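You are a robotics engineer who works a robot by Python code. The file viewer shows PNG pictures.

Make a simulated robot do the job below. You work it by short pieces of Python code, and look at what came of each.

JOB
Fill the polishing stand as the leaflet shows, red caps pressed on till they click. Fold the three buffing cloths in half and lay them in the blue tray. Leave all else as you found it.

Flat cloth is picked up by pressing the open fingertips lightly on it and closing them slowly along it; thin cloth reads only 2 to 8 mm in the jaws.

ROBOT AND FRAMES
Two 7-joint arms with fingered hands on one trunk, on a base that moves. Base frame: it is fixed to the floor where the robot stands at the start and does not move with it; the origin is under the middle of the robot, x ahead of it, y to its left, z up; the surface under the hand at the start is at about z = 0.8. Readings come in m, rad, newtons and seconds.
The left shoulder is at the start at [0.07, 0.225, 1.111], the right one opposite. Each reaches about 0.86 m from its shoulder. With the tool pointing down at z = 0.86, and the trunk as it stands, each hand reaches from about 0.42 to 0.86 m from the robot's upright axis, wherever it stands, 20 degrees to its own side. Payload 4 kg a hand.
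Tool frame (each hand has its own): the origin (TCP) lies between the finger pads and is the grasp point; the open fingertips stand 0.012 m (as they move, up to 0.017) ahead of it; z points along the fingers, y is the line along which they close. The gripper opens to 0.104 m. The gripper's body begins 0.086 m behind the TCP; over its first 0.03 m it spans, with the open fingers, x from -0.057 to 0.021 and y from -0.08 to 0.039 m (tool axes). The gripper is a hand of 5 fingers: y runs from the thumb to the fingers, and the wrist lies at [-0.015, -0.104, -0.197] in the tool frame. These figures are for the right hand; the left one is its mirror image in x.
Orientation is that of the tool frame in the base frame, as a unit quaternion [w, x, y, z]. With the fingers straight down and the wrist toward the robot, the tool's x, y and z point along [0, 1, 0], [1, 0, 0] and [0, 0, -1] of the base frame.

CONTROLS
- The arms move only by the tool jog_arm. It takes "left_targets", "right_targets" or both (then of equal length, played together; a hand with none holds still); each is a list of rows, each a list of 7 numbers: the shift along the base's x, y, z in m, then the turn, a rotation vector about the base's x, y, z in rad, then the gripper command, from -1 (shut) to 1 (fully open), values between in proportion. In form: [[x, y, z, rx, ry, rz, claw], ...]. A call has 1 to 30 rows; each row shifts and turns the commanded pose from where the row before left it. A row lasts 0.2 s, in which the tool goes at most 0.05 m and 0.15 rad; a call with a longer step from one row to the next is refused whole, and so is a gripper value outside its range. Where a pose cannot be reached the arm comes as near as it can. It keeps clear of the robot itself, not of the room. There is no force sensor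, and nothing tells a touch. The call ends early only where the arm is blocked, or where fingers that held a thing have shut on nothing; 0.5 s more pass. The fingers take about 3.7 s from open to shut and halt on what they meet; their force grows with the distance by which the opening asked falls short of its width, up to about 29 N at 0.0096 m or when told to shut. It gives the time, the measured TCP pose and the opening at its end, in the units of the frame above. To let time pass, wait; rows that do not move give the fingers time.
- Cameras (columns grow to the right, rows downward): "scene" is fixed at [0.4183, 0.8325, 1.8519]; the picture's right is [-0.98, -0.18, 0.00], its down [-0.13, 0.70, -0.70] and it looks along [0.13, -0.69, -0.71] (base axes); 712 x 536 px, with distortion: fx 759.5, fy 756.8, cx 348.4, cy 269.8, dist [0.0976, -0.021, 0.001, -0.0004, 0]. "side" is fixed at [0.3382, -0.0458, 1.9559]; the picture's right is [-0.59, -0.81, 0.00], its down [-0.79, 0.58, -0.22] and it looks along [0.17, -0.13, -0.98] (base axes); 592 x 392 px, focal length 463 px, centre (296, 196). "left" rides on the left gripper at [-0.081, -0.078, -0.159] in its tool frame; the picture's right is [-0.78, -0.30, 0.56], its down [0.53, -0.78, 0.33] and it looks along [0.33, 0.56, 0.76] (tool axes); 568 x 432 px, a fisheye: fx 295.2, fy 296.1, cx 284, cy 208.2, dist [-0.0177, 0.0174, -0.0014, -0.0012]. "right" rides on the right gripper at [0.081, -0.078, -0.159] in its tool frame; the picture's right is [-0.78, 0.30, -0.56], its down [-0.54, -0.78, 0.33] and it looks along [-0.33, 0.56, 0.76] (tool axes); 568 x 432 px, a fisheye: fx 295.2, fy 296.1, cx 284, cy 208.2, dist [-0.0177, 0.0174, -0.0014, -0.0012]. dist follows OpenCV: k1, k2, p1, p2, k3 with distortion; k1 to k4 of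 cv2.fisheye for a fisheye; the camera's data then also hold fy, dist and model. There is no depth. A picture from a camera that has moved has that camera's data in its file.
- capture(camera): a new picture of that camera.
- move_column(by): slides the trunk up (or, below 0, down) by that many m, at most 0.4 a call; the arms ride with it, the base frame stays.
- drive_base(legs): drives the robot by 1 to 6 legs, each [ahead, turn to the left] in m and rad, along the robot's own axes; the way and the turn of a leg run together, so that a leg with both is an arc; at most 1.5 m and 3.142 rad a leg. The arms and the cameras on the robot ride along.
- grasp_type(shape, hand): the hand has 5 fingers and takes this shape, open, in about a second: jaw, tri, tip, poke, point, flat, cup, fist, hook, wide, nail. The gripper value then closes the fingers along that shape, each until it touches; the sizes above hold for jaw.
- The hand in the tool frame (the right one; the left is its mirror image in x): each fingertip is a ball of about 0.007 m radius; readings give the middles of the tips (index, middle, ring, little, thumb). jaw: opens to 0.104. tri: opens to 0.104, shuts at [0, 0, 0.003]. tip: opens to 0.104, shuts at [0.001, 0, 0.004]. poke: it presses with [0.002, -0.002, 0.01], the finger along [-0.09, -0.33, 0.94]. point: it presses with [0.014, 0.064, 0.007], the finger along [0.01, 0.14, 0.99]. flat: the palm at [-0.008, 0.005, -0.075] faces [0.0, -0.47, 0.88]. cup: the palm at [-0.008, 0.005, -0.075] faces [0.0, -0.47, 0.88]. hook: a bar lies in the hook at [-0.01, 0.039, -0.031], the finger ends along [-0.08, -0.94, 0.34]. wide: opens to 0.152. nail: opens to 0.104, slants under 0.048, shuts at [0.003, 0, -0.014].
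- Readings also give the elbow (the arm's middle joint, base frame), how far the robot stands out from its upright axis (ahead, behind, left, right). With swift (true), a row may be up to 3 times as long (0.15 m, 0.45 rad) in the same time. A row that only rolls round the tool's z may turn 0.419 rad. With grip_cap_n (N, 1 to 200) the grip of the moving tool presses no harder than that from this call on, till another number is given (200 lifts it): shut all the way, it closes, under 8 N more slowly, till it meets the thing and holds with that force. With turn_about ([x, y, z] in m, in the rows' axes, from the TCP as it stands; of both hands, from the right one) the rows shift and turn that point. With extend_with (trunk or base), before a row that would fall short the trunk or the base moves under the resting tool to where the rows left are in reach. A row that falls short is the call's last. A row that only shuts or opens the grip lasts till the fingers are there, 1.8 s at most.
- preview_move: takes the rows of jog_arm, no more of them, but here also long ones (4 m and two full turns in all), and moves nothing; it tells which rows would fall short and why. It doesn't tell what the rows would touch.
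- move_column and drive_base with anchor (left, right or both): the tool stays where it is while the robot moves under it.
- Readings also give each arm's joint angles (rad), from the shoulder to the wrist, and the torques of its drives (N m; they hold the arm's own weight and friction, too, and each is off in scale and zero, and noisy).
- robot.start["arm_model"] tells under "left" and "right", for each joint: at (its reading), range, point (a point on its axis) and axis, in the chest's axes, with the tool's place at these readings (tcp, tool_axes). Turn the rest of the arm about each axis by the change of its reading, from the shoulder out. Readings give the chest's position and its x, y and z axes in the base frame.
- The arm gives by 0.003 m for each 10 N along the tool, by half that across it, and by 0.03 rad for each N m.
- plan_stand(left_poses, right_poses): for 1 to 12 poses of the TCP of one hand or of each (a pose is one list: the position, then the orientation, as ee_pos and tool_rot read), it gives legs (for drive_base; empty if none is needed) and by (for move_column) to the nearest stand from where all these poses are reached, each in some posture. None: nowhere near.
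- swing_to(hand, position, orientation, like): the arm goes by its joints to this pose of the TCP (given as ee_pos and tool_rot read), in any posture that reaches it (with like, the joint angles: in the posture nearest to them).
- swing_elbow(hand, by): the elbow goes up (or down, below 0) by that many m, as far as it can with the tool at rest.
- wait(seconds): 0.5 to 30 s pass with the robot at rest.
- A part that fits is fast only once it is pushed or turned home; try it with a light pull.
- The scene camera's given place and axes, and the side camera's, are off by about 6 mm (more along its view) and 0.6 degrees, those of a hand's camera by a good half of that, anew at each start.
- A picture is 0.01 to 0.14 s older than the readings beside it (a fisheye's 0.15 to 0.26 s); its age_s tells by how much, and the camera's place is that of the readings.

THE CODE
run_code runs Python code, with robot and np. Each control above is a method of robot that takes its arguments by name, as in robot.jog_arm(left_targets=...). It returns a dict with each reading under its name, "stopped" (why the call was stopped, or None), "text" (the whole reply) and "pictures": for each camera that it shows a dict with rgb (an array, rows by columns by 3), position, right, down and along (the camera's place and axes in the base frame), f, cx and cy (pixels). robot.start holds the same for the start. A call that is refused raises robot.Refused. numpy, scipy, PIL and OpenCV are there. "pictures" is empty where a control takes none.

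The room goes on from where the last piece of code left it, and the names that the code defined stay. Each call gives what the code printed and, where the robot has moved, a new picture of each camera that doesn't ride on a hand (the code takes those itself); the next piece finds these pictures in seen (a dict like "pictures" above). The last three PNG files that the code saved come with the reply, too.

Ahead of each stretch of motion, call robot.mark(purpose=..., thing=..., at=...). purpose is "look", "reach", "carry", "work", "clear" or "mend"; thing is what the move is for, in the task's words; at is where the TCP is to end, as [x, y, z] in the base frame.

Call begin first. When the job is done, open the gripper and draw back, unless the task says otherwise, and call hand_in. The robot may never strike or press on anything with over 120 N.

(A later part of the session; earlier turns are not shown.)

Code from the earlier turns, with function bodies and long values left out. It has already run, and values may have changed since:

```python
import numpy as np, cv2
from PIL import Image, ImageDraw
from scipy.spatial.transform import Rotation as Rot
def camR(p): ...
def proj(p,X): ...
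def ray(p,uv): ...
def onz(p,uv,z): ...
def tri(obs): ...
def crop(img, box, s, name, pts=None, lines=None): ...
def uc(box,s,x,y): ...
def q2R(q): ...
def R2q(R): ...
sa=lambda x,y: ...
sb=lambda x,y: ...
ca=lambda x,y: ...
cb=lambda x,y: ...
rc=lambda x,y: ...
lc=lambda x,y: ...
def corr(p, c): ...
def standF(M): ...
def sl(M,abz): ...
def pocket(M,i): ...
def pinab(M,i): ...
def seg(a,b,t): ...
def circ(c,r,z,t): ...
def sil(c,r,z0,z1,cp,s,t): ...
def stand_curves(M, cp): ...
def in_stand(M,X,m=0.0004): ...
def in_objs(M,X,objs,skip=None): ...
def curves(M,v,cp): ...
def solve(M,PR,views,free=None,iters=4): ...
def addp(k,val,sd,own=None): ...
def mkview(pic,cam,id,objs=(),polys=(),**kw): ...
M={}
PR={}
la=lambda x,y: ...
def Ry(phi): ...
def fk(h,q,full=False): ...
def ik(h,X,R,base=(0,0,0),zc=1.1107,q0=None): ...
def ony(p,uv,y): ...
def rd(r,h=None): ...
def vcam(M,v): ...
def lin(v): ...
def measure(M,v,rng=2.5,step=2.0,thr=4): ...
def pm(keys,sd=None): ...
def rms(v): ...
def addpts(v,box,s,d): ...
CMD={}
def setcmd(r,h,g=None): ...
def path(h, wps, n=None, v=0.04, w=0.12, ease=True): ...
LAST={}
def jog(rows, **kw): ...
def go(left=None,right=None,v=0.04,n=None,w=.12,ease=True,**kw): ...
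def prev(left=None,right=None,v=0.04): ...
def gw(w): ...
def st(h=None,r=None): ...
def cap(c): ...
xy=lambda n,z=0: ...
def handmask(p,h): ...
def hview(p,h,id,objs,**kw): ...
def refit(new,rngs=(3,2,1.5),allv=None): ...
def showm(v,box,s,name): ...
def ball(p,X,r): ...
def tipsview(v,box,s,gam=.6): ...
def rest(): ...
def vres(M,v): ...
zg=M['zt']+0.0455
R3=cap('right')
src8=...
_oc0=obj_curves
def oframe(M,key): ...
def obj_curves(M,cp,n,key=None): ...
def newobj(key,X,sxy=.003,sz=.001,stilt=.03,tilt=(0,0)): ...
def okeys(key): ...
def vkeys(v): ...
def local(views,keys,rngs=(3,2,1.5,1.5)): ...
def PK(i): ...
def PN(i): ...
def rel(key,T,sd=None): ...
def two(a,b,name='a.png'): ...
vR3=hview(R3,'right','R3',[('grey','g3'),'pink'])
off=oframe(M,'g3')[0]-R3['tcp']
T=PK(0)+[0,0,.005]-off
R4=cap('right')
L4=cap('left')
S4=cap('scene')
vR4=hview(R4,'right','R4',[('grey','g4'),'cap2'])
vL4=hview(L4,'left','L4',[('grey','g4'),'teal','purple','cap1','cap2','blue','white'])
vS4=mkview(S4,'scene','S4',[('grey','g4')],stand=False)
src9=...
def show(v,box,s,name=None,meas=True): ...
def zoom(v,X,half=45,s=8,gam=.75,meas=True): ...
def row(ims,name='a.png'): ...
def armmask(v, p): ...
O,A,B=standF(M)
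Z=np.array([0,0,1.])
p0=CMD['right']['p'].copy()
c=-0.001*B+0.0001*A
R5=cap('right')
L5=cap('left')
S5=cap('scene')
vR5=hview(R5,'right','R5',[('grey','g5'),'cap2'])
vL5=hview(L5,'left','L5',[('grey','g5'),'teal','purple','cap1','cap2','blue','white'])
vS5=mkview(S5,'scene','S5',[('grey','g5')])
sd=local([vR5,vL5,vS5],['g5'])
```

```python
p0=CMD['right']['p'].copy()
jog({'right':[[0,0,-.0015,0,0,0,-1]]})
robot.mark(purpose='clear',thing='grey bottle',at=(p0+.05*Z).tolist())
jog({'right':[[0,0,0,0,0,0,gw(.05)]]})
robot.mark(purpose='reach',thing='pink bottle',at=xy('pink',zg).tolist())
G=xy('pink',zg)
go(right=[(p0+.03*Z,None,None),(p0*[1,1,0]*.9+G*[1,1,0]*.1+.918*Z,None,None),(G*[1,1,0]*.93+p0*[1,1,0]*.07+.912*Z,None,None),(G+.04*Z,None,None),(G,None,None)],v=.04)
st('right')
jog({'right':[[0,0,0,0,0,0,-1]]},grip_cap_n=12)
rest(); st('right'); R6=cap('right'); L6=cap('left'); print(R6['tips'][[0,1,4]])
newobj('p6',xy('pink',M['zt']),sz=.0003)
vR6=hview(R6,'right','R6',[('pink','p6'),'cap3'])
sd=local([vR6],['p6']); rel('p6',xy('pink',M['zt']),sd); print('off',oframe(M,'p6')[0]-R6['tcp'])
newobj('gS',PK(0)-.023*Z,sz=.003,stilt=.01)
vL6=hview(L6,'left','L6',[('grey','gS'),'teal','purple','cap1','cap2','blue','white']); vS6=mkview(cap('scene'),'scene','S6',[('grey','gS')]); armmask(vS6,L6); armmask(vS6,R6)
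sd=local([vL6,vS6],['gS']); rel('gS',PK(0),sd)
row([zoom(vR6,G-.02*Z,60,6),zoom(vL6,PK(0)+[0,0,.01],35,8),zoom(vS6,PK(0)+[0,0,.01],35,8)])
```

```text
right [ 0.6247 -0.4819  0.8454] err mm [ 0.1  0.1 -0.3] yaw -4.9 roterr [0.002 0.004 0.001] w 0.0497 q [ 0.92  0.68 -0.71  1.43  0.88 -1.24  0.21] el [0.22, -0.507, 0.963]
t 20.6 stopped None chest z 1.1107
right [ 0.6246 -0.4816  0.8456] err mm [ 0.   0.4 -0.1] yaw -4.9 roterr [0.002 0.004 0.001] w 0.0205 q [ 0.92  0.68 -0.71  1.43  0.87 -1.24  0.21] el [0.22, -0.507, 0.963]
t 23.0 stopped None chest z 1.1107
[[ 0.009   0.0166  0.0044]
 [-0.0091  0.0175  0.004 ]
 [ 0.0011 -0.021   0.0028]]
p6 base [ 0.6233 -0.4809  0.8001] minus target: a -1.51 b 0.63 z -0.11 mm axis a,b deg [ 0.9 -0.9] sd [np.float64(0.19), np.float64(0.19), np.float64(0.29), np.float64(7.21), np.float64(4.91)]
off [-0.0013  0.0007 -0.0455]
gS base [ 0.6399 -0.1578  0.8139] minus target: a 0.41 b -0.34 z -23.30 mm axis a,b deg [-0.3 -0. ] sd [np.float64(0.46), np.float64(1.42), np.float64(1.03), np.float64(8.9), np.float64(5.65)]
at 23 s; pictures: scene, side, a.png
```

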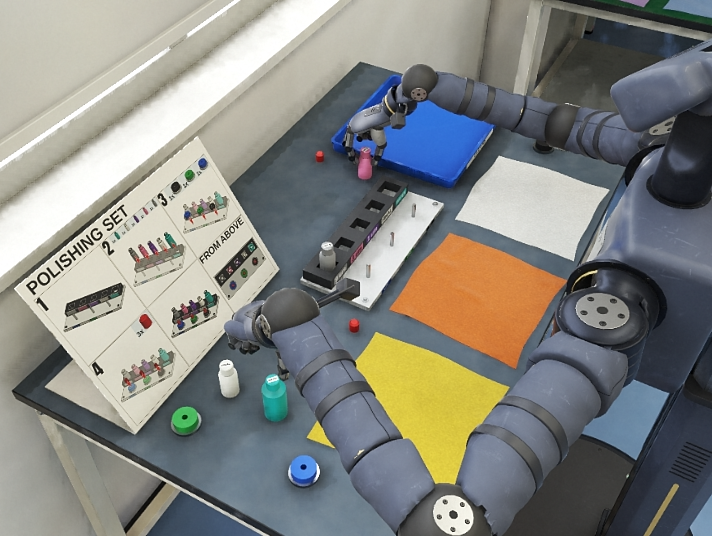

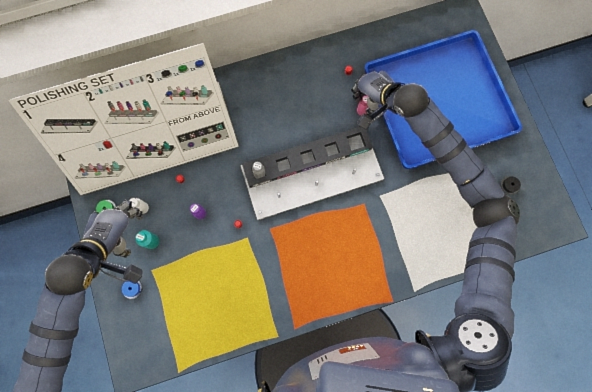

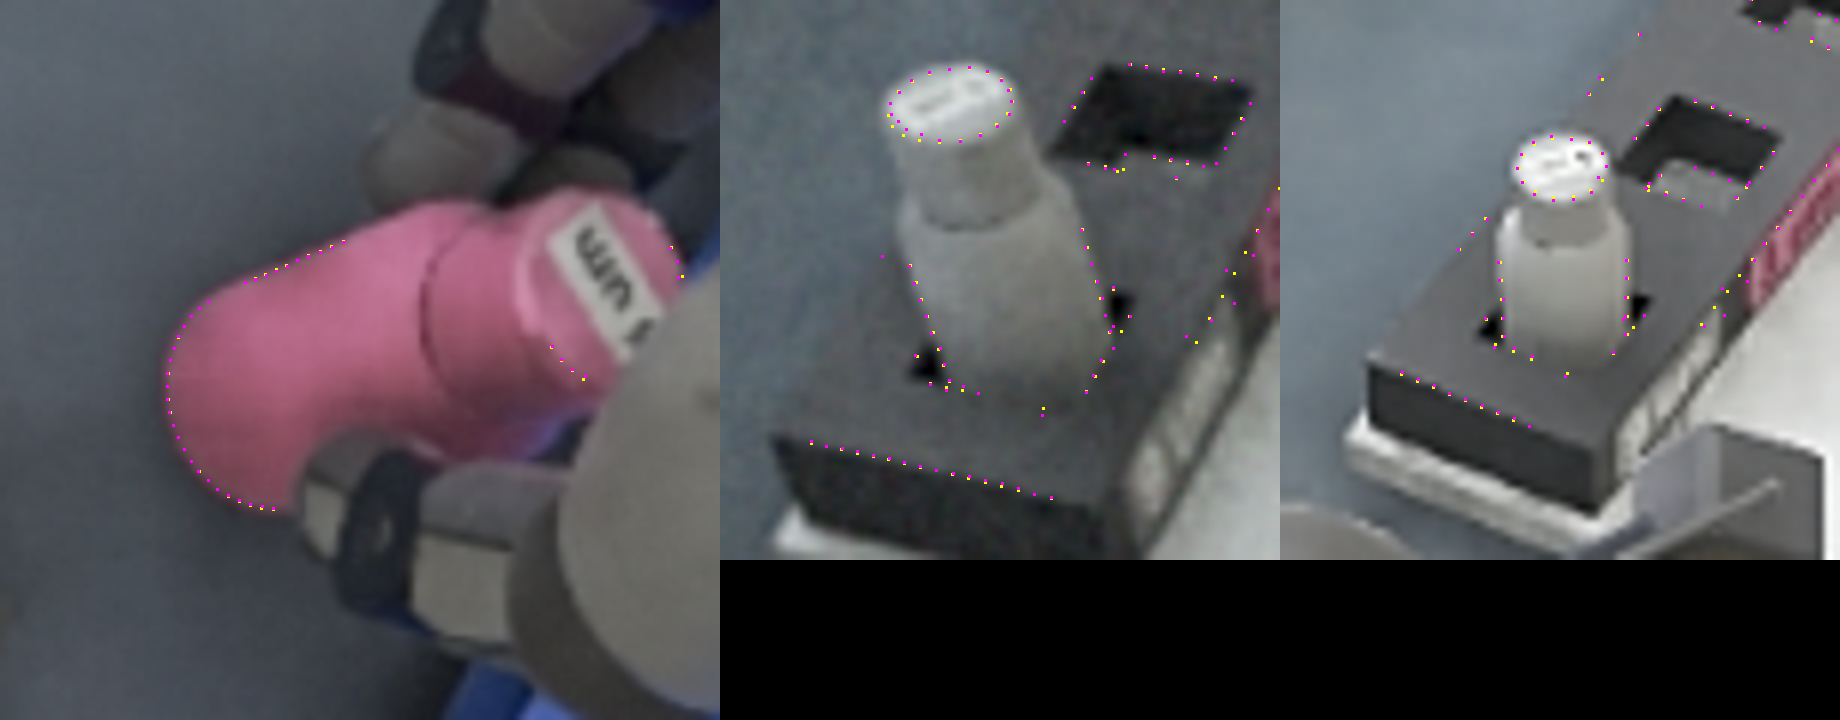

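```python
off=oframe(M,'p6')[0]-R6['tcp']
T=PK(1)+.005*Z-off-0.0008*B
robot.mark(purpose='carry',thing='pink bottle',at=(T-.028*Z).tolist())
def mix(a,b,f,z): return np.r_[(a*(1-f)+b*f)[:2],z]
p0=CMD['right']['p'].copy()
go(right=[(p0+.04*Z,None,None),(mix(p0,T,.2,.906),None,None),(mix(p0,T,.95,T[2]+.014),None,None),(T,None,None)],v=.04)
def look(tag,h,name,key,X,lobjs=(),robjs=(),sobjs=(),sz=.001,other=True,tilt=(0,0)):
    rest(); st(h); global PL,PRr,PS
    PL=cap('left'); PRr=cap('right'); PS=cap('scene'); me=PL if h=='left' else PRr
    newobj(key,me['tcp']+X,sz=sz,tilt=tilt); o=[(name,key)]
    vl=hview(PL,'left','L'+tag,o+list(lobjs)); vr=hview(PRr,'right','R'+tag,o+list(robjs)); vs=mkview(PS,'scene','S'+tag,o+list(sobjs))
    armmask(vl,PRr); armmask(vr,PL); armmask(vs,PL); armmask(vs,PRr)
    return ([vl,vr,vs] if h=='left' else [vr,vl,vs]) if other else ([vl,vs] if h=='left' else [vr,vs])
LO=['teal','purple','cap1','cap2','blue','white',('grey','gS')]
vs=look('7','right','pink','p7',off,lobjs=LO,robjs=[('grey','gS'),'cap2'],sobjs=[('grey','gS')])
sd=local(vs,['p7']); d=rel('p7',PK(1),sd)
row([zoom(vs[0],PK(1)+.02*Z,60,6),zoom(vs[1],PK(1)+.0*Z,35,8),zoom(vs[2],PK(1)+.02*Z,35,8)])
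```

```text
right [ 0.6205 -0.2196  0.8878] err mm [0.2 0.8 0.1] yaw -4.9 roterr [0.002 0.004 0.001] w 0.02 q [ 1.01  0.3  -0.93  1.75  0.57 -1.61  0.77] el [0.311, -0.417, 0.951]
t 25.8 stopped None chest z 1.1106
p7 base [ 0.6192 -0.2195  0.8419] minus target: a 0.06 b -0.58 z 4.63 mm axis a,b deg [ 1.1 -1.3] sd [np.float64(0.17), np.float64(0.2), np.float64(0.38), np.float64(7.32), np.float64(4.91)]
at 26 s; pictures: scene, side, a.png
```

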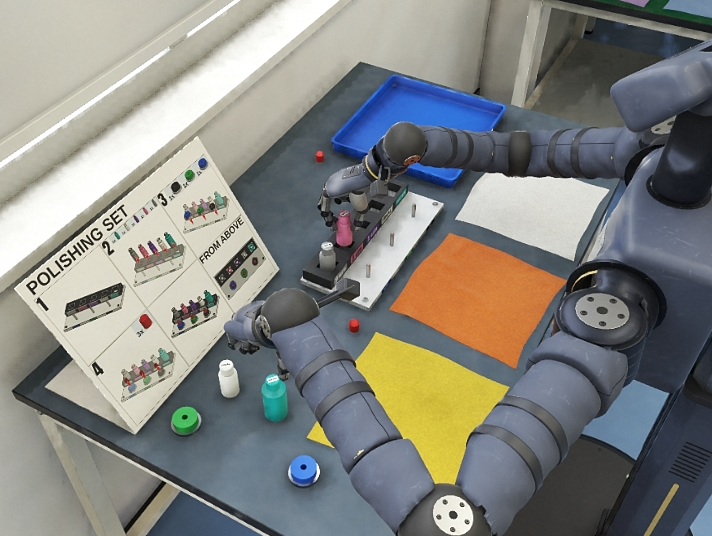

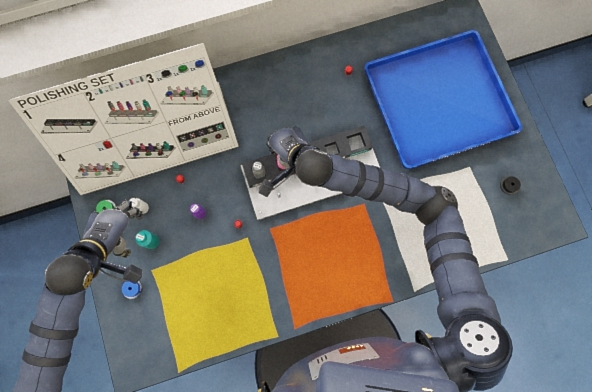

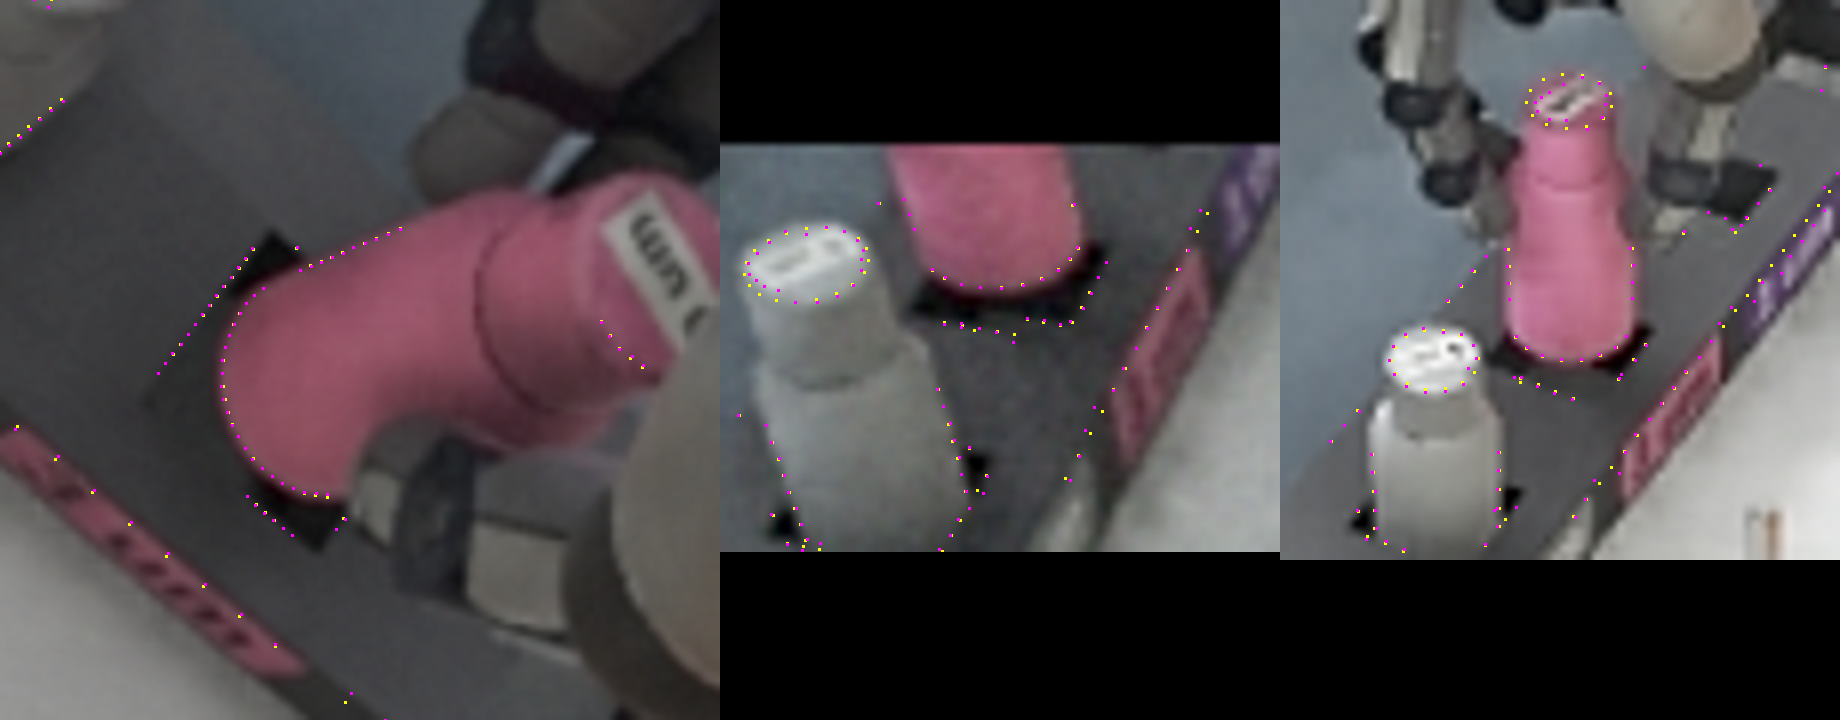

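```python
def insert(h,d,depth):
    p0=CMD[h]['p'].copy(); c=-d*[1,1,0]
    go(**{h:[(p0+c-.002*Z,None,None),(p0+c-.008*Z,None,None),(p0+c-(d[2]+depth)*Z,None,None)]},v=.005)
off=oframe(M,'p7')[0]-PRr['tcp']
insert('right',d,.0228)
vs=look('8','right','pink','p8',off,lobjs=LO,robjs=[('grey','gS'),'cap2'],sobjs=[('grey','gS')],sz=.003)
sd=local(vs,['p8']); d=rel('p8',PK(1),sd)
row([zoom(vs[0],PK(1)+.01*Z,60,5),zoom(vs[1],PK(1)+.0*Z,35,7),zoom(vs[2],PK(1)+.01*Z,35,7)])
p0=CMD['right']['p'].copy(); G=xy('black',.8165)
prev(right=[(p0+.03*Z,None,None),(mix(p0,G,.08,.925),Ry(-10),None),(mix(p0,G,.9,.90),Ry(-65),None),(G+.05*Z,Ry(-70),None),(G,None,None),(G+.1*Z,None,None),(PN(2)+.02*Z,None,None)],v=.05)
```

```text
right [ 0.6205 -0.2197  0.86  ] err mm [ 0.1  0.1 -0.3] yaw -4.9 roterr [0.002 0.004 0.001] w 0.02 q [ 0.96  0.31 -0.95  1.74  0.54 -1.56  0.77] el [0.302, -0.417, 0.938]
t 28.1 stopped None chest z 1.1106
p8 base [ 0.6195 -0.2198  0.8147] minus target: a 0.48 b -0.74 z -22.55 mm axis a,b deg [ 0.2 -1.3] sd [np.float64(0.42), np.float64(0.52), np.float64(0.75), np.float64(13.84), np.float64(7.28)]
Traceback (most recent call last):
  File "code21", line 11, in <module>
    prev(right=[(p0+.03*Z,None,None),(mix(p0,G,.08,.925),Ry(-10),None),(mix(p0,G,.9,.90),Ry(-65),None),(G+.05*Z,Ry(-70),None),(G,None,None),(G+.1*Z,None,None),(PN(2)+.02*Z,None,None)],v=.05)
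    ~~~~^^^^^^^^^^^^^^^^^^^^^^^^^^^^^^^^^^^^^^^^^^^^^^^^^^^^^^^^^^^^^^^^^^^^^^^^^^^^^^^^^^^^^^^^^^^^^^^^^^^^^^^^^^^^^^^^^^^^^^^^^^^^^^^^^^^^^^^^^^^^^^^^^^^^^^^^^^^^^^^^^^^^^^^^^^^^^^^^^^^^^^
Refused: the rows must be a list of 1 to 30 entries
at 28 s; pictures: scene, side, a.png
```

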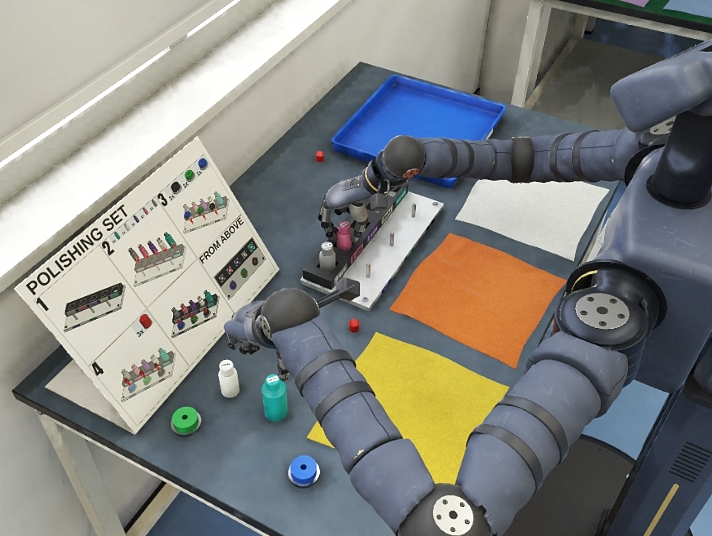

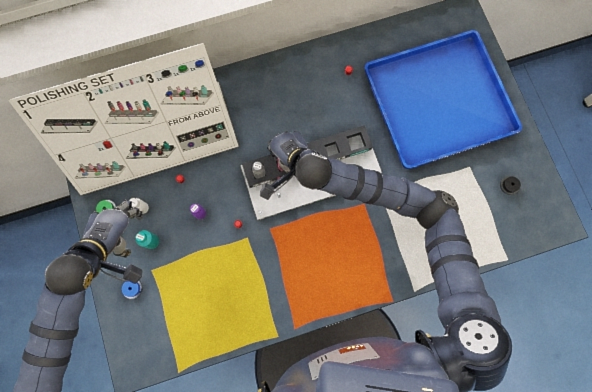

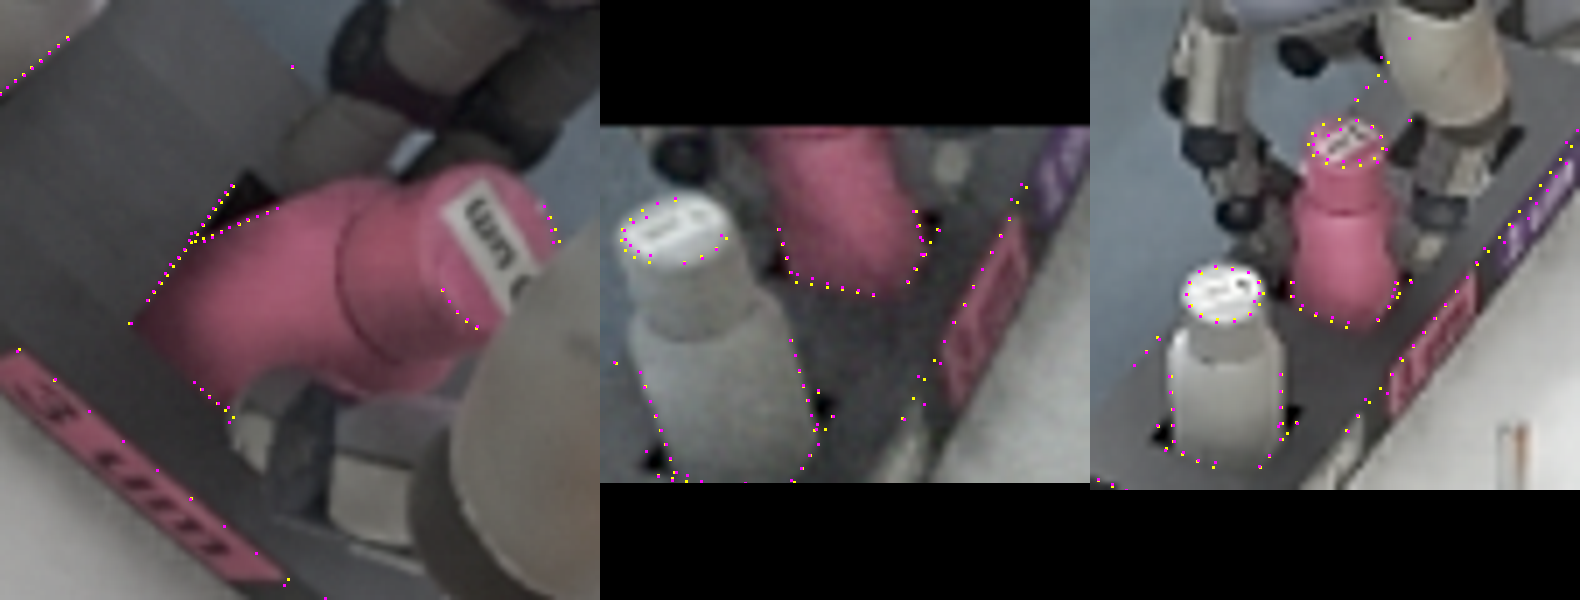

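```python
def prevw(**W_):
    a={}
    for h,wps in W_.items():
        p=CMD[h]['p'];R=CMD[h]['R'];g=CMD[h]['g'];rows=[]
        for q,Rn,gn in wps:
            Rn=R if Rn is None else Rn; g=g if gn is None else gn
            rows.append([*(np.array(q)-p),*Rot.from_matrix(Rn@R.T).as_rotvec(),g]); p=np.array(q);R=Rn
        a[h+'_targets']=[[float(x) for x in r_] for r_ in rows]
    print(robot.preview_move(**a)['text'])
prevw(right=[(p0+.03*Z,None,None),(mix(p0,G,.08,.925),Ry(-10),None),(mix(p0,G,.9,.90),Ry(-65),None),(G+.05*Z,Ry(-70),None),(G,None,None),(G+.1*Z,None,None),(PN(2)+.02*Z,None,None),(PN(2)-.02*Z,None,None)])
print(PN(0),PN(1),PN(2))
```

```text
every row is in reach
right fingertips at the last pose, as now bent (base frame): [[0.514, -0.364, 0.822], [0.498, -0.372, 0.821], [0.475, -0.357, 0.891], [0.464, -0.36, 0.897], [0.494, -0.333, 0.823]]
[ 0.5625 -0.1636  0.8463] [ 0.5313 -0.2583  0.8463] [ 0.5001 -0.353   0.8463]
at 28 s; pictures: scene, side
```

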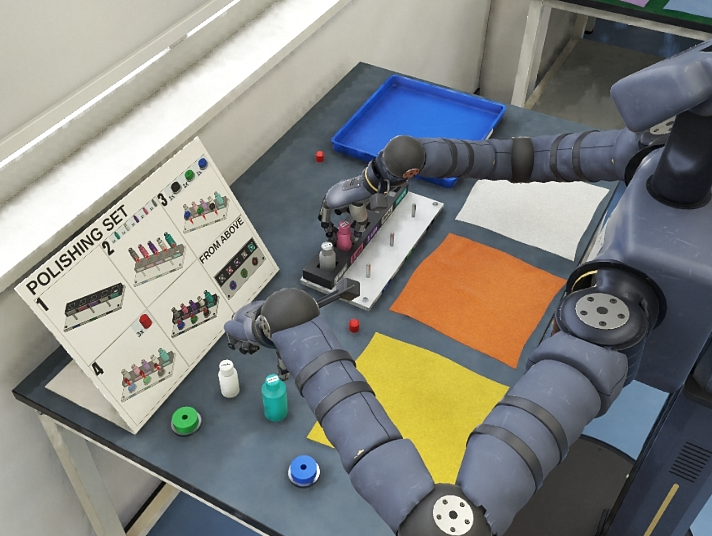

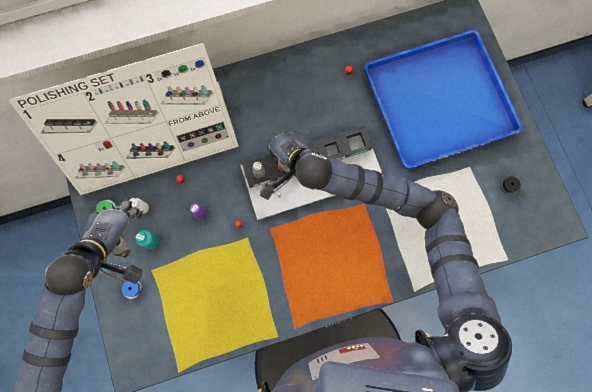

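```python
robot.mark(purpose='clear',thing='pink bottle',at=(G+.06*Z).tolist())
jog({'right':[[0,0,0,0,0,0,gw(.05)]]})
go(right=[(p0+.03*Z,None,None),(mix(p0,G,.08,.925),Ry(-10),None),(mix(p0,G,.9,.90),Ry(-65),gw(.07)),(G+.06*Z,Ry(-70),None)],v=.047)
Gt=xy('teal',M['zt']+.058)
robot.mark(purpose='reach',thing='teal bottle',at=Gt.tolist())
go(left=[(Gt+.04*Z,None,gw(.06)),(Gt,None,gw(.056))],v=.03)
jog({'left':[[0,0,0,0,0,0,-1]]},grip_cap_n=14)
rest(); st(); PL=cap('left'); PRr=cap('right'); print(PL['tips'][[0,1,4]])
newobj('t9',xy('teal',M['zt']),sz=.0003); newobj('pS',PK(1)-.023*Z,sz=.002,stilt=.01)
vl=hview(PL,'left','L9',[('teal','t9'),'purple','cap1','cap2','blue','white'],occ=[('grey','gS'),('pink','pS')]); vr=hview(PRr,'right','R9',['black'],stand=False)
sd=local([vl],['t9']); rel('t9',xy('teal',M['zt']),sd); off=oframe(M,'t9')[0]-PL['tcp']; print('off',off); pm(vkeys(vl))
sd=local([vr],['black']); pm(['blackx','blacky'],sd)
row([zoom(vl,Gt-.02*Z,70,6),zoom(vr,xy('black',.81),50,8)]); vL9=vl; vR9=vr
```

```text
left [0.6603 0.1595 0.8578] err mm [ 0.2  0.1 -0.4] yaw -45.0 roterr [-0.001  0.002  0.   ] w 0.0292 q [ 1.28  1.44 -1.44  1.97  1.41 -0.8   0.11] el [0.382, 0.465, 1.095]
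right [ 0.238  -0.6577  0.8767] err mm [-0.1  0.1  0.2] yaw -70.1 roterr [ 0.004  0.003 -0.001] w 0.0716 q [ 0.5   2.04 -0.96  2.16  0.94 -0.87  1.58] el [-0.074, -0.517, 1.234]
t 37.1 stopped None chest z 1.1106
[[-0.0089  0.0209  0.0034]
 [ 0.0088  0.021   0.0039]
 [ 0.0003 -0.0246  0.0035]]
t9 base [0.6598 0.1598 0.8002] minus target: a -0.34 b 0.26 z -0.00 mm axis a,b deg [-0.3  0.1] sd [np.float64(0.3), np.float64(0.2), np.float64(0.29), np.float64(4.63), np.float64(4.12)]
off [-0.0005  0.0003 -0.0576]
L9_0=-0.0004 L9_1=-0.0004 L9_2=-0.0005 L9_3=0.0005 L9_4=0.0007 L9_5=-0.0004
blackx=0.2379(0.7) blacky=-0.6579(0.8)
at 37 s; pictures: scene, side, a.png
```

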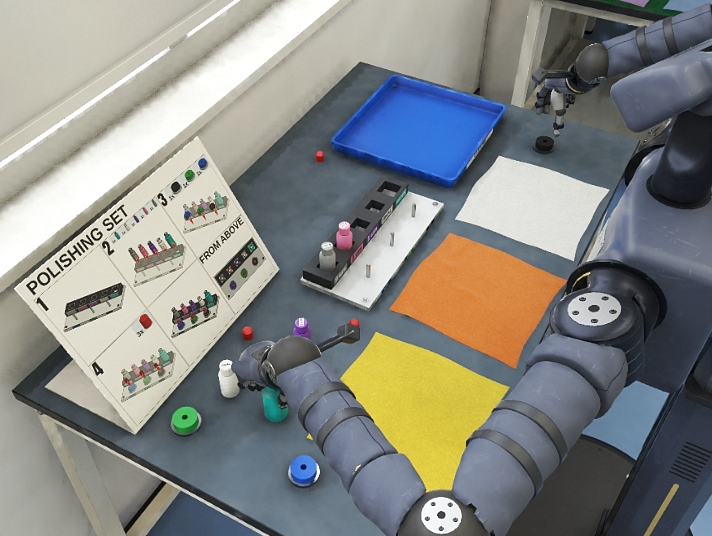

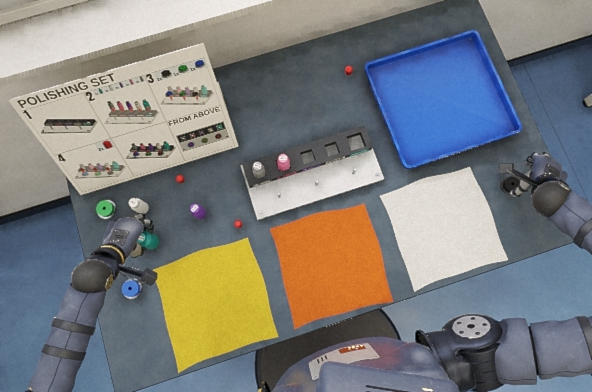

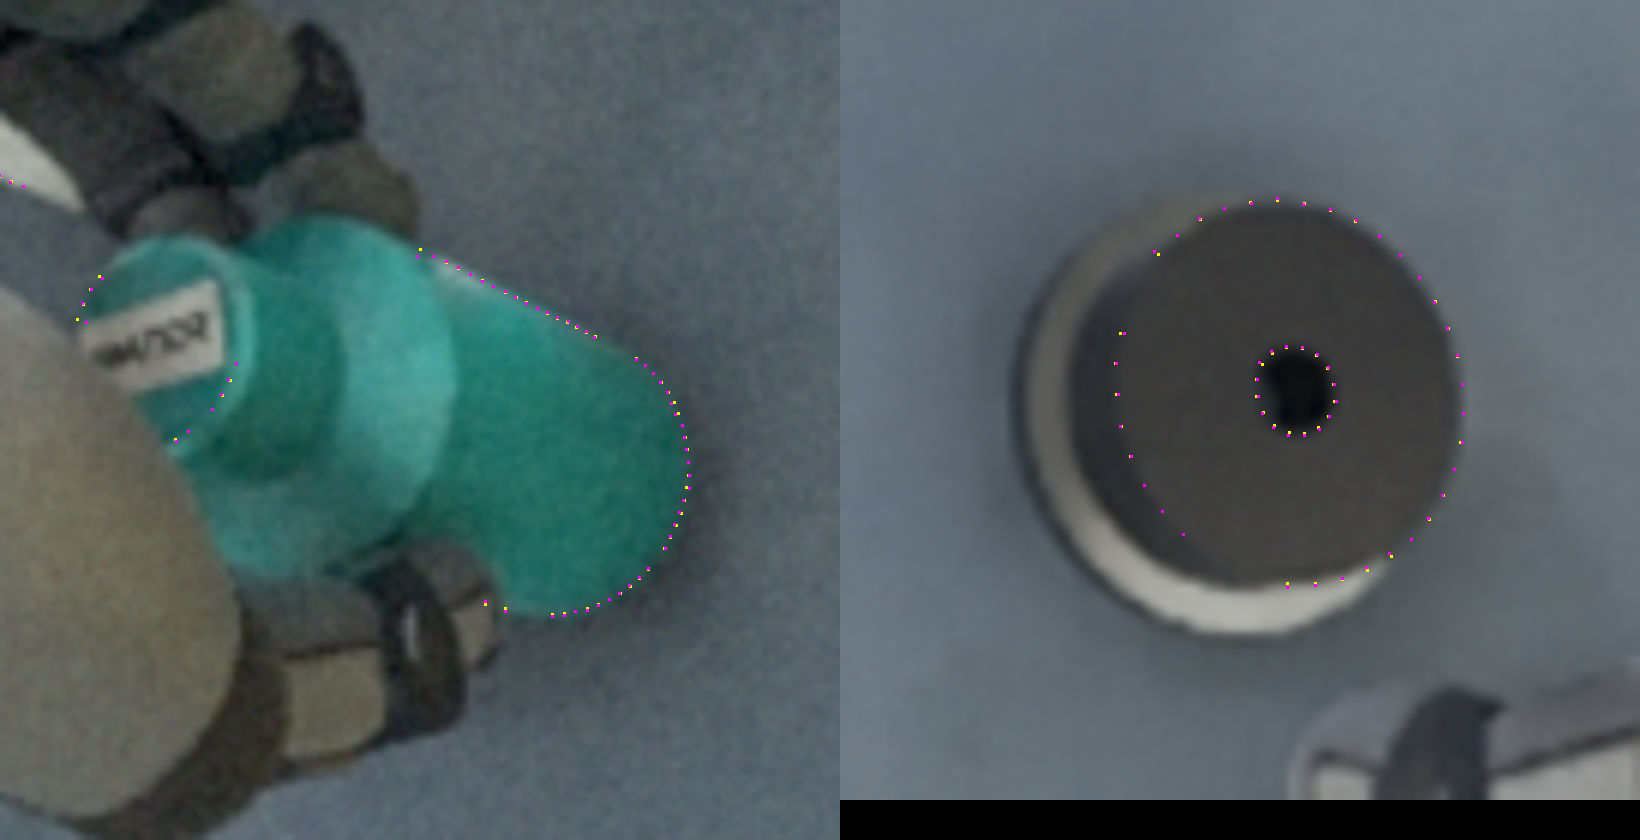

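```python
p0=CMD['left']['p'].copy(); T=PK(4)+.005*Z-off
W_=[(p0+.06*Z,None,None),(mix(p0,T,.15,.958),None,None),(mix(p0,T,.72,.958),None,None),(mix(p0,T,.97,T[2]+.02),None,None),(T,None,None)]
prevw(left=W_+[(T-.028*Z,None,None)])
robot.mark(purpose='carry',thing='teal bottle',at=(T-.028*Z).tolist())
go(left=W_,v=.045)
IN=[('grey','gS'),('pink','pS')]
vs=look('10','left','teal','t10',off,lobjs=['cap3'],sobjs=[],other=False)
sd=local(vs[:1],['t10']); d=rel('t10',PK(4),sd); pm(vkeys(vs[0]))
row([zoom(vs[0],PK(4)+.02*Z,70,6),zoom(vs[1],PK(4)+.02*Z,45,8)]); Image.fromarray(PL['rgb']).save('b.png')
```

```text
every row is in reach
left fingertips at the last pose, as now bent (base frame): [[0.567, -0.424, 0.868], [0.58, -0.412, 0.868], [0.57, -0.381, 0.935], [0.579, -0.372, 0.941], [0.541, -0.386, 0.869]]
STOPPED stopped in row 7 (left hand): the held thing left the tool; the commanded pose is now the measured one
left [0.6314 0.0013 0.9583] err mm [ 72.5 405.2  58.5] yaw -45.0 roterr [-0.001  0.002  0.   ] w 0.0 q [ 1.52  1.05 -1.36  2.07  1.27 -1.18  0.61] el [0.481, 0.38, 1.105]
t 39.4 stopped None chest z 1.1112
t10 base [0.6329 0.0024 0.9007] minus target: a -56.31 b 408.95 z 63.48 mm axis a,b deg [0.3 0.8] sd [np.float64(0.95), np.float64(0.61), np.float64(0.99), np.float64(21.25), np.float64(29.43)]
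L10_0=-0.0003 L10_1=0.0001 L10_2=-0.0002 L10_3=0.0001 L10_4=0.0001 L10_5=-0.0015
at 39 s; pictures: scene, side, a.png, b.png
```

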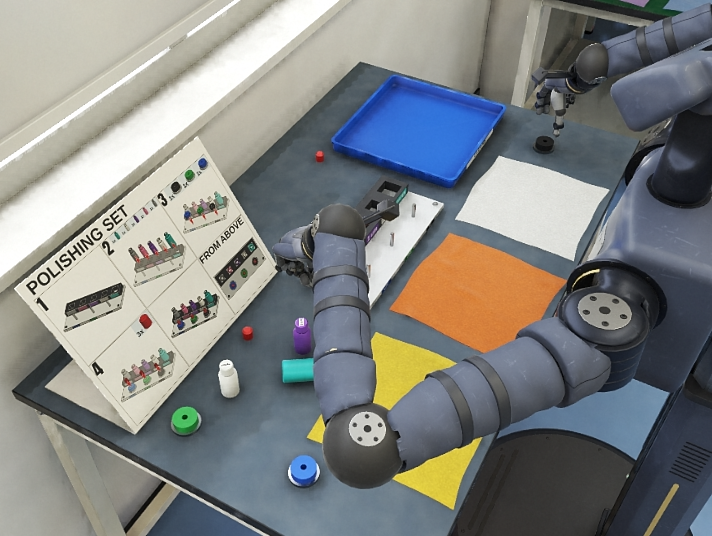

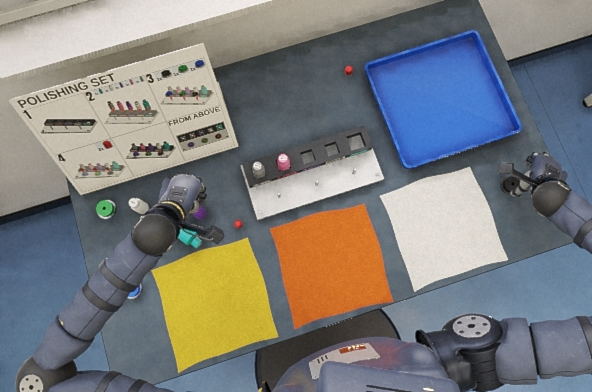

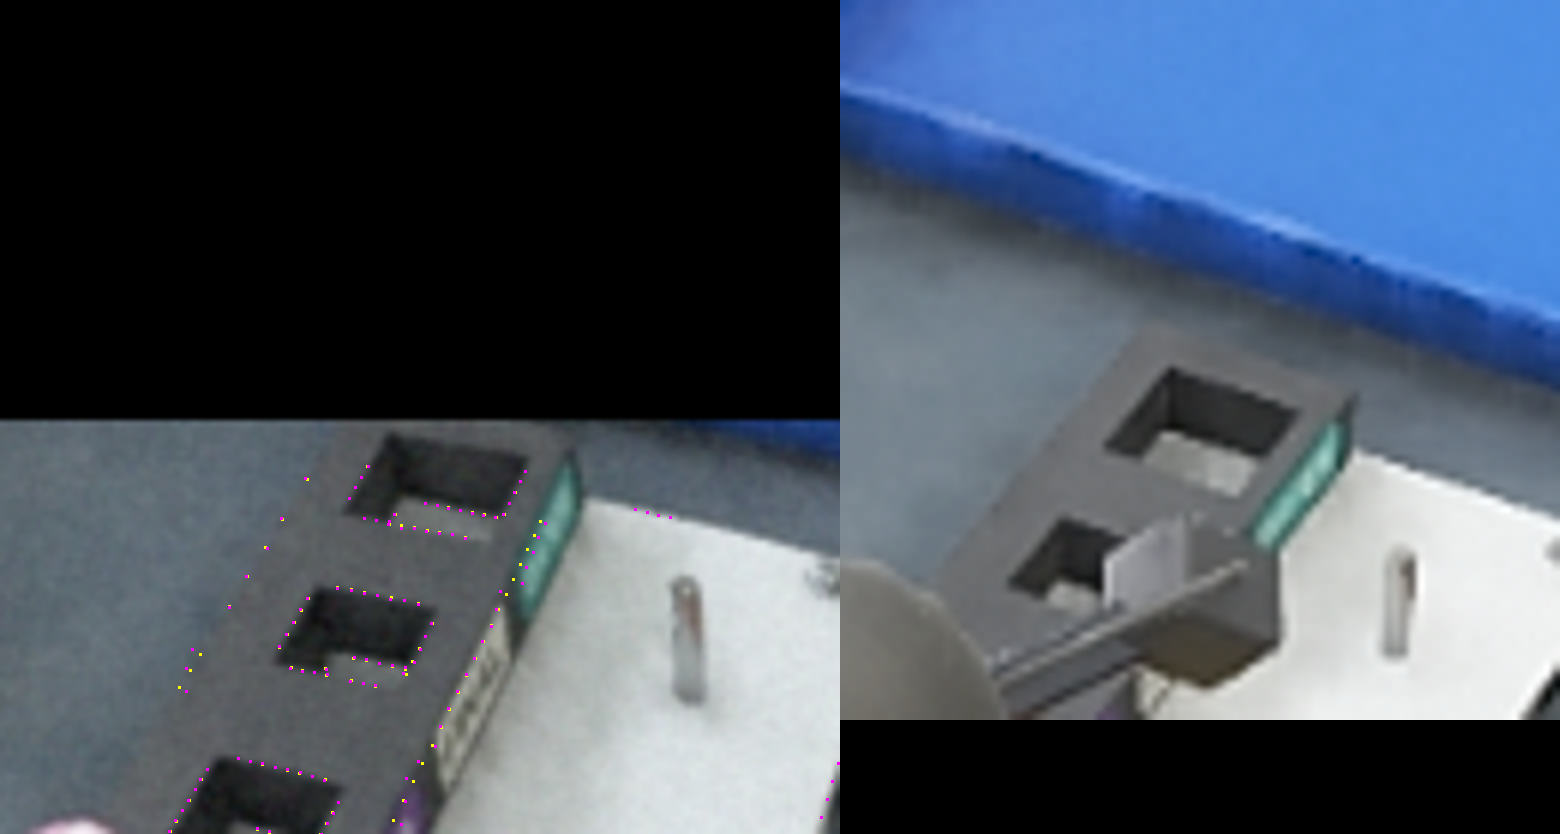

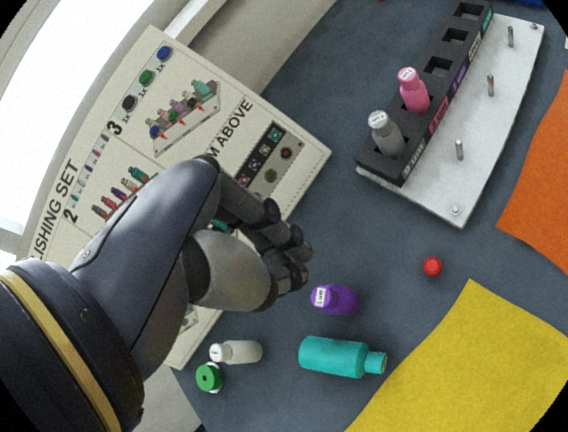

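```python
setcmd(LAST,'left'); CMD['left']['R']=Ry(-45)
_jog0=jog
def jog(rows,**kw):
    r=_jog0(rows,**kw)
    if r['stopped']:
        for h in rows: setcmd(r,h)
        raise RuntimeError('stopped: '+str(r['stopped']))
    return r
pL=vcam(M,vs[0])
b=onz(pL,(301,352),.819); c=onz(pL,(386,363),.819); print(b,c,np.linalg.norm(b-c))
u=(c-b)/np.linalg.norm(c-b); rv=np.cross(Z,u)*np.pi/2
newobj('tL',b,sxy=.005,sz=.0005,tilt=rv[:2],stilt=.05)
for n in ('purple','white','green','cap2'): newobj(n+'2',xy(n,M['zt']),sxy=.005,sz=.0002,stilt=.001)
vl=hview(PL,'left','L11',[('teal','tL'),('purple','purple2'),('white','white2'),('green','green2'),('cap2','cap22')]+IN)
vsc=mkview(PS,'scene','S11',[('teal','tL'),('purple','purple2'),('white','white2'),('green','green2')],polys=[[(313,200),(380,200),(380,480),(313,480)]],stand=False)
sd=local([vl,vsc],['tL','purple2','white2','green2','cap22'],rngs=(4,3,2,1.5))
for n in ('purple','white','green','cap2'): rel(n+'2',xy(n,M['zt']))
bL,RL=oframe(M,'tL'); print(bL,RL[:,2])
# shoulder height of the teal bottle from the picture in which it stood
p9=vcam(M,vL9); im=((vL9['pic']['rgb']/255.)**.75*255).astype(np.uint8)
c9=oframe(M,'t9')[0]; t=np.linspace(0,2*np.pi,60)
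a=crop(im,vL9['box'][0],6,None,lines=[proj(p9,circ(c9,.019,.8002+h_,t)) for h_ in (.054,.066)])
row([zoom(vl,bL+RL[:,2]*.04,70,6),a])
```

```text
[0.671  0.0951 0.819 ] [0.5765 0.0663 0.819 ] 0.09868709334384451
purple2 base [0.6475 0.0217 0.8001] minus target: a 0.31 b 0.05 z -0.13 mm axis a,b deg [ 0. -0.] sd 
white2 base [0.7456 0.1326 0.8003] minus target: a -0.18 b 0.22 z 0.04 mm axis a,b deg [-0.  0.] sd 
green2 base [0.796  0.2074 0.8002] minus target: a 0.20 b 0.05 z -0.08 mm axis a,b deg [0. 0.] sd 
cap22 base [ 0.5668 -0.04    0.8003] minus target: a 0.22 b 0.01 z 0.02 mm axis a,b deg [-0.  0.] sd 
[0.6666 0.091  0.8198] [-0.9642 -0.2651  0.0053]
at 39 s; pictures: a.png
```

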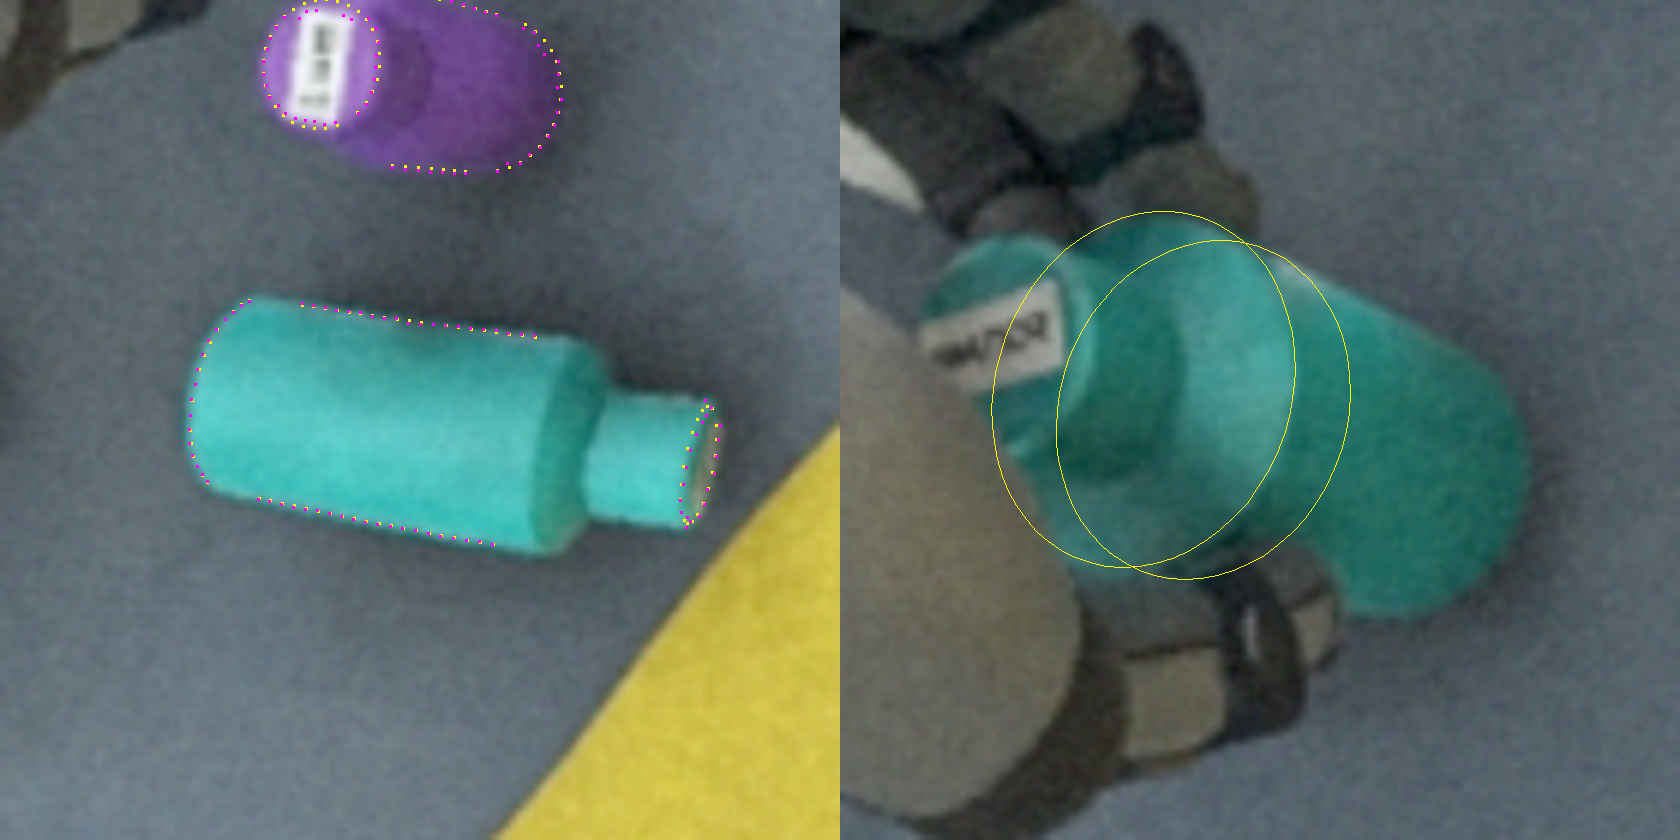

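```python
p0=CMD['left']['p'].copy(); Gp=xy('purple',M['zt']+.0415)
robot.mark(purpose='reach',thing='purple bottle',at=Gp.tolist())
jog({'left':[[0,0,0,0,0,0,gw(.05)]]})
go(left=[(Gp+.05*Z,Ry(-45),None),(Gp,None,None)],v=.03)
st('left')
jog({'left':[[0,0,0,0,0,0,-1]]},grip_cap_n=12)
st('left')
vs=look('12','left','purple','u12',np.array([0,0,-.0415]),lobjs=[('teal','tL'),'cap1','cap2']+IN,other=False,sz=.0003); print(PL['tips'][[0,1,4]])
M['u12z']=0; PR['u12z']=(0,.0003)
sd=local(vs[:1],['u12']); rel('u12',xy('purple',M['zt']),sd); off=oframe(M,'u12')[0]-PL['tcp']; print('off',off); a=zoom(vs[0],Gp-.015*Z,60,6)
robot.mark(purpose='carry',thing='purple bottle',at=(PK(2)-.023*Z-off).tolist())
jog({'left':[[0,0,z_,0,0,0,-1] for z_ in(.001,.002,.003,.004)]})
vs=look('13','left','purple','u13',off,lobjs=[('teal','tL'),'cap1','cap2']+IN,other=False,sz=.002); print(PL['tips'][[0,1,4]])
sd=local(vs[:1],['u13']); rel('u13',xy('purple',M['zt']),sd); print('off',oframe(M,'u13')[0]-PL['tcp'])
row([a,zoom(vs[0],Gp-.005*Z,60,6)])
```

```text
left [0.6469 0.0218 0.8414] err mm [-0.3  0.1 -0.3] yaw -45.0 roterr [-0.001  0.002  0.   ] w 0.0486 q [ 1.27  1.09 -1.44  2.01  1.05 -0.94  0.58] el [0.466, 0.393, 1.063]
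t 42.0 stopped None chest z 1.1112
left [0.6468 0.0221 0.8416] err mm [-0.4  0.4 -0.1] yaw -45.0 roterr [-0.001  0.002  0.   ] w 0.0211 q [ 1.27  1.09 -1.44  2.01  1.05 -0.94  0.58] el [0.466, 0.393, 1.063]
t 43.9 stopped None chest z 1.1112
left [0.6469 0.0221 0.8416] err mm [-0.3  0.4 -0.1] yaw -45.0 roterr [-0.001  0.002  0.   ] w 0.0211 q [ 1.27  1.09 -1.44  2.01  1.05 -0.94  0.58] el [0.466, 0.393, 1.063]
t 44.4 stopped None chest z 1.1112
[[-0.0087  0.0177  0.0043]
 [ 0.008   0.0158  0.0035]
 [ 0.0002 -0.0207  0.0026]]
u12 base [0.6463 0.0225 0.8002] minus target: a -1.06 b 0.44 z -0.00 mm axis a,b deg [0.9 1.1] sd [np.float64(0.58), np.float64(0.31), np.float64(0.3), np.float64(11.89), np.float64(9.81)]
off [-0.0006  0.0004 -0.0414]
left [0.6473 0.0219 0.8522] err mm [0.1 0.2 0.5] yaw -45.0 roterr [-0.001  0.002  0.   ] w 0.0208 q [ 1.31  1.09 -1.45  2.02  1.08 -0.95  0.58] el [0.467, 0.394, 1.07]
t 46.0 stopped None chest z 1.1115
[[-0.0087  0.0177  0.0043]
 [ 0.0082  0.0153  0.0046]
 [ 0.0002 -0.0207  0.0026]]
u13 base [0.6464 0.0217 0.8094] minus target: a -0.70 b -0.21 z 9.14 mm axis a,b deg [0.7 0.8] sd [np.float64(0.63), np.float64(0.3), np.float64(1.32), np.float64(7.93), np.float64(10.94)]
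off [-0.0009 -0.0002 -0.0428]
at 46 s; pictures: scene, side, a.png
```

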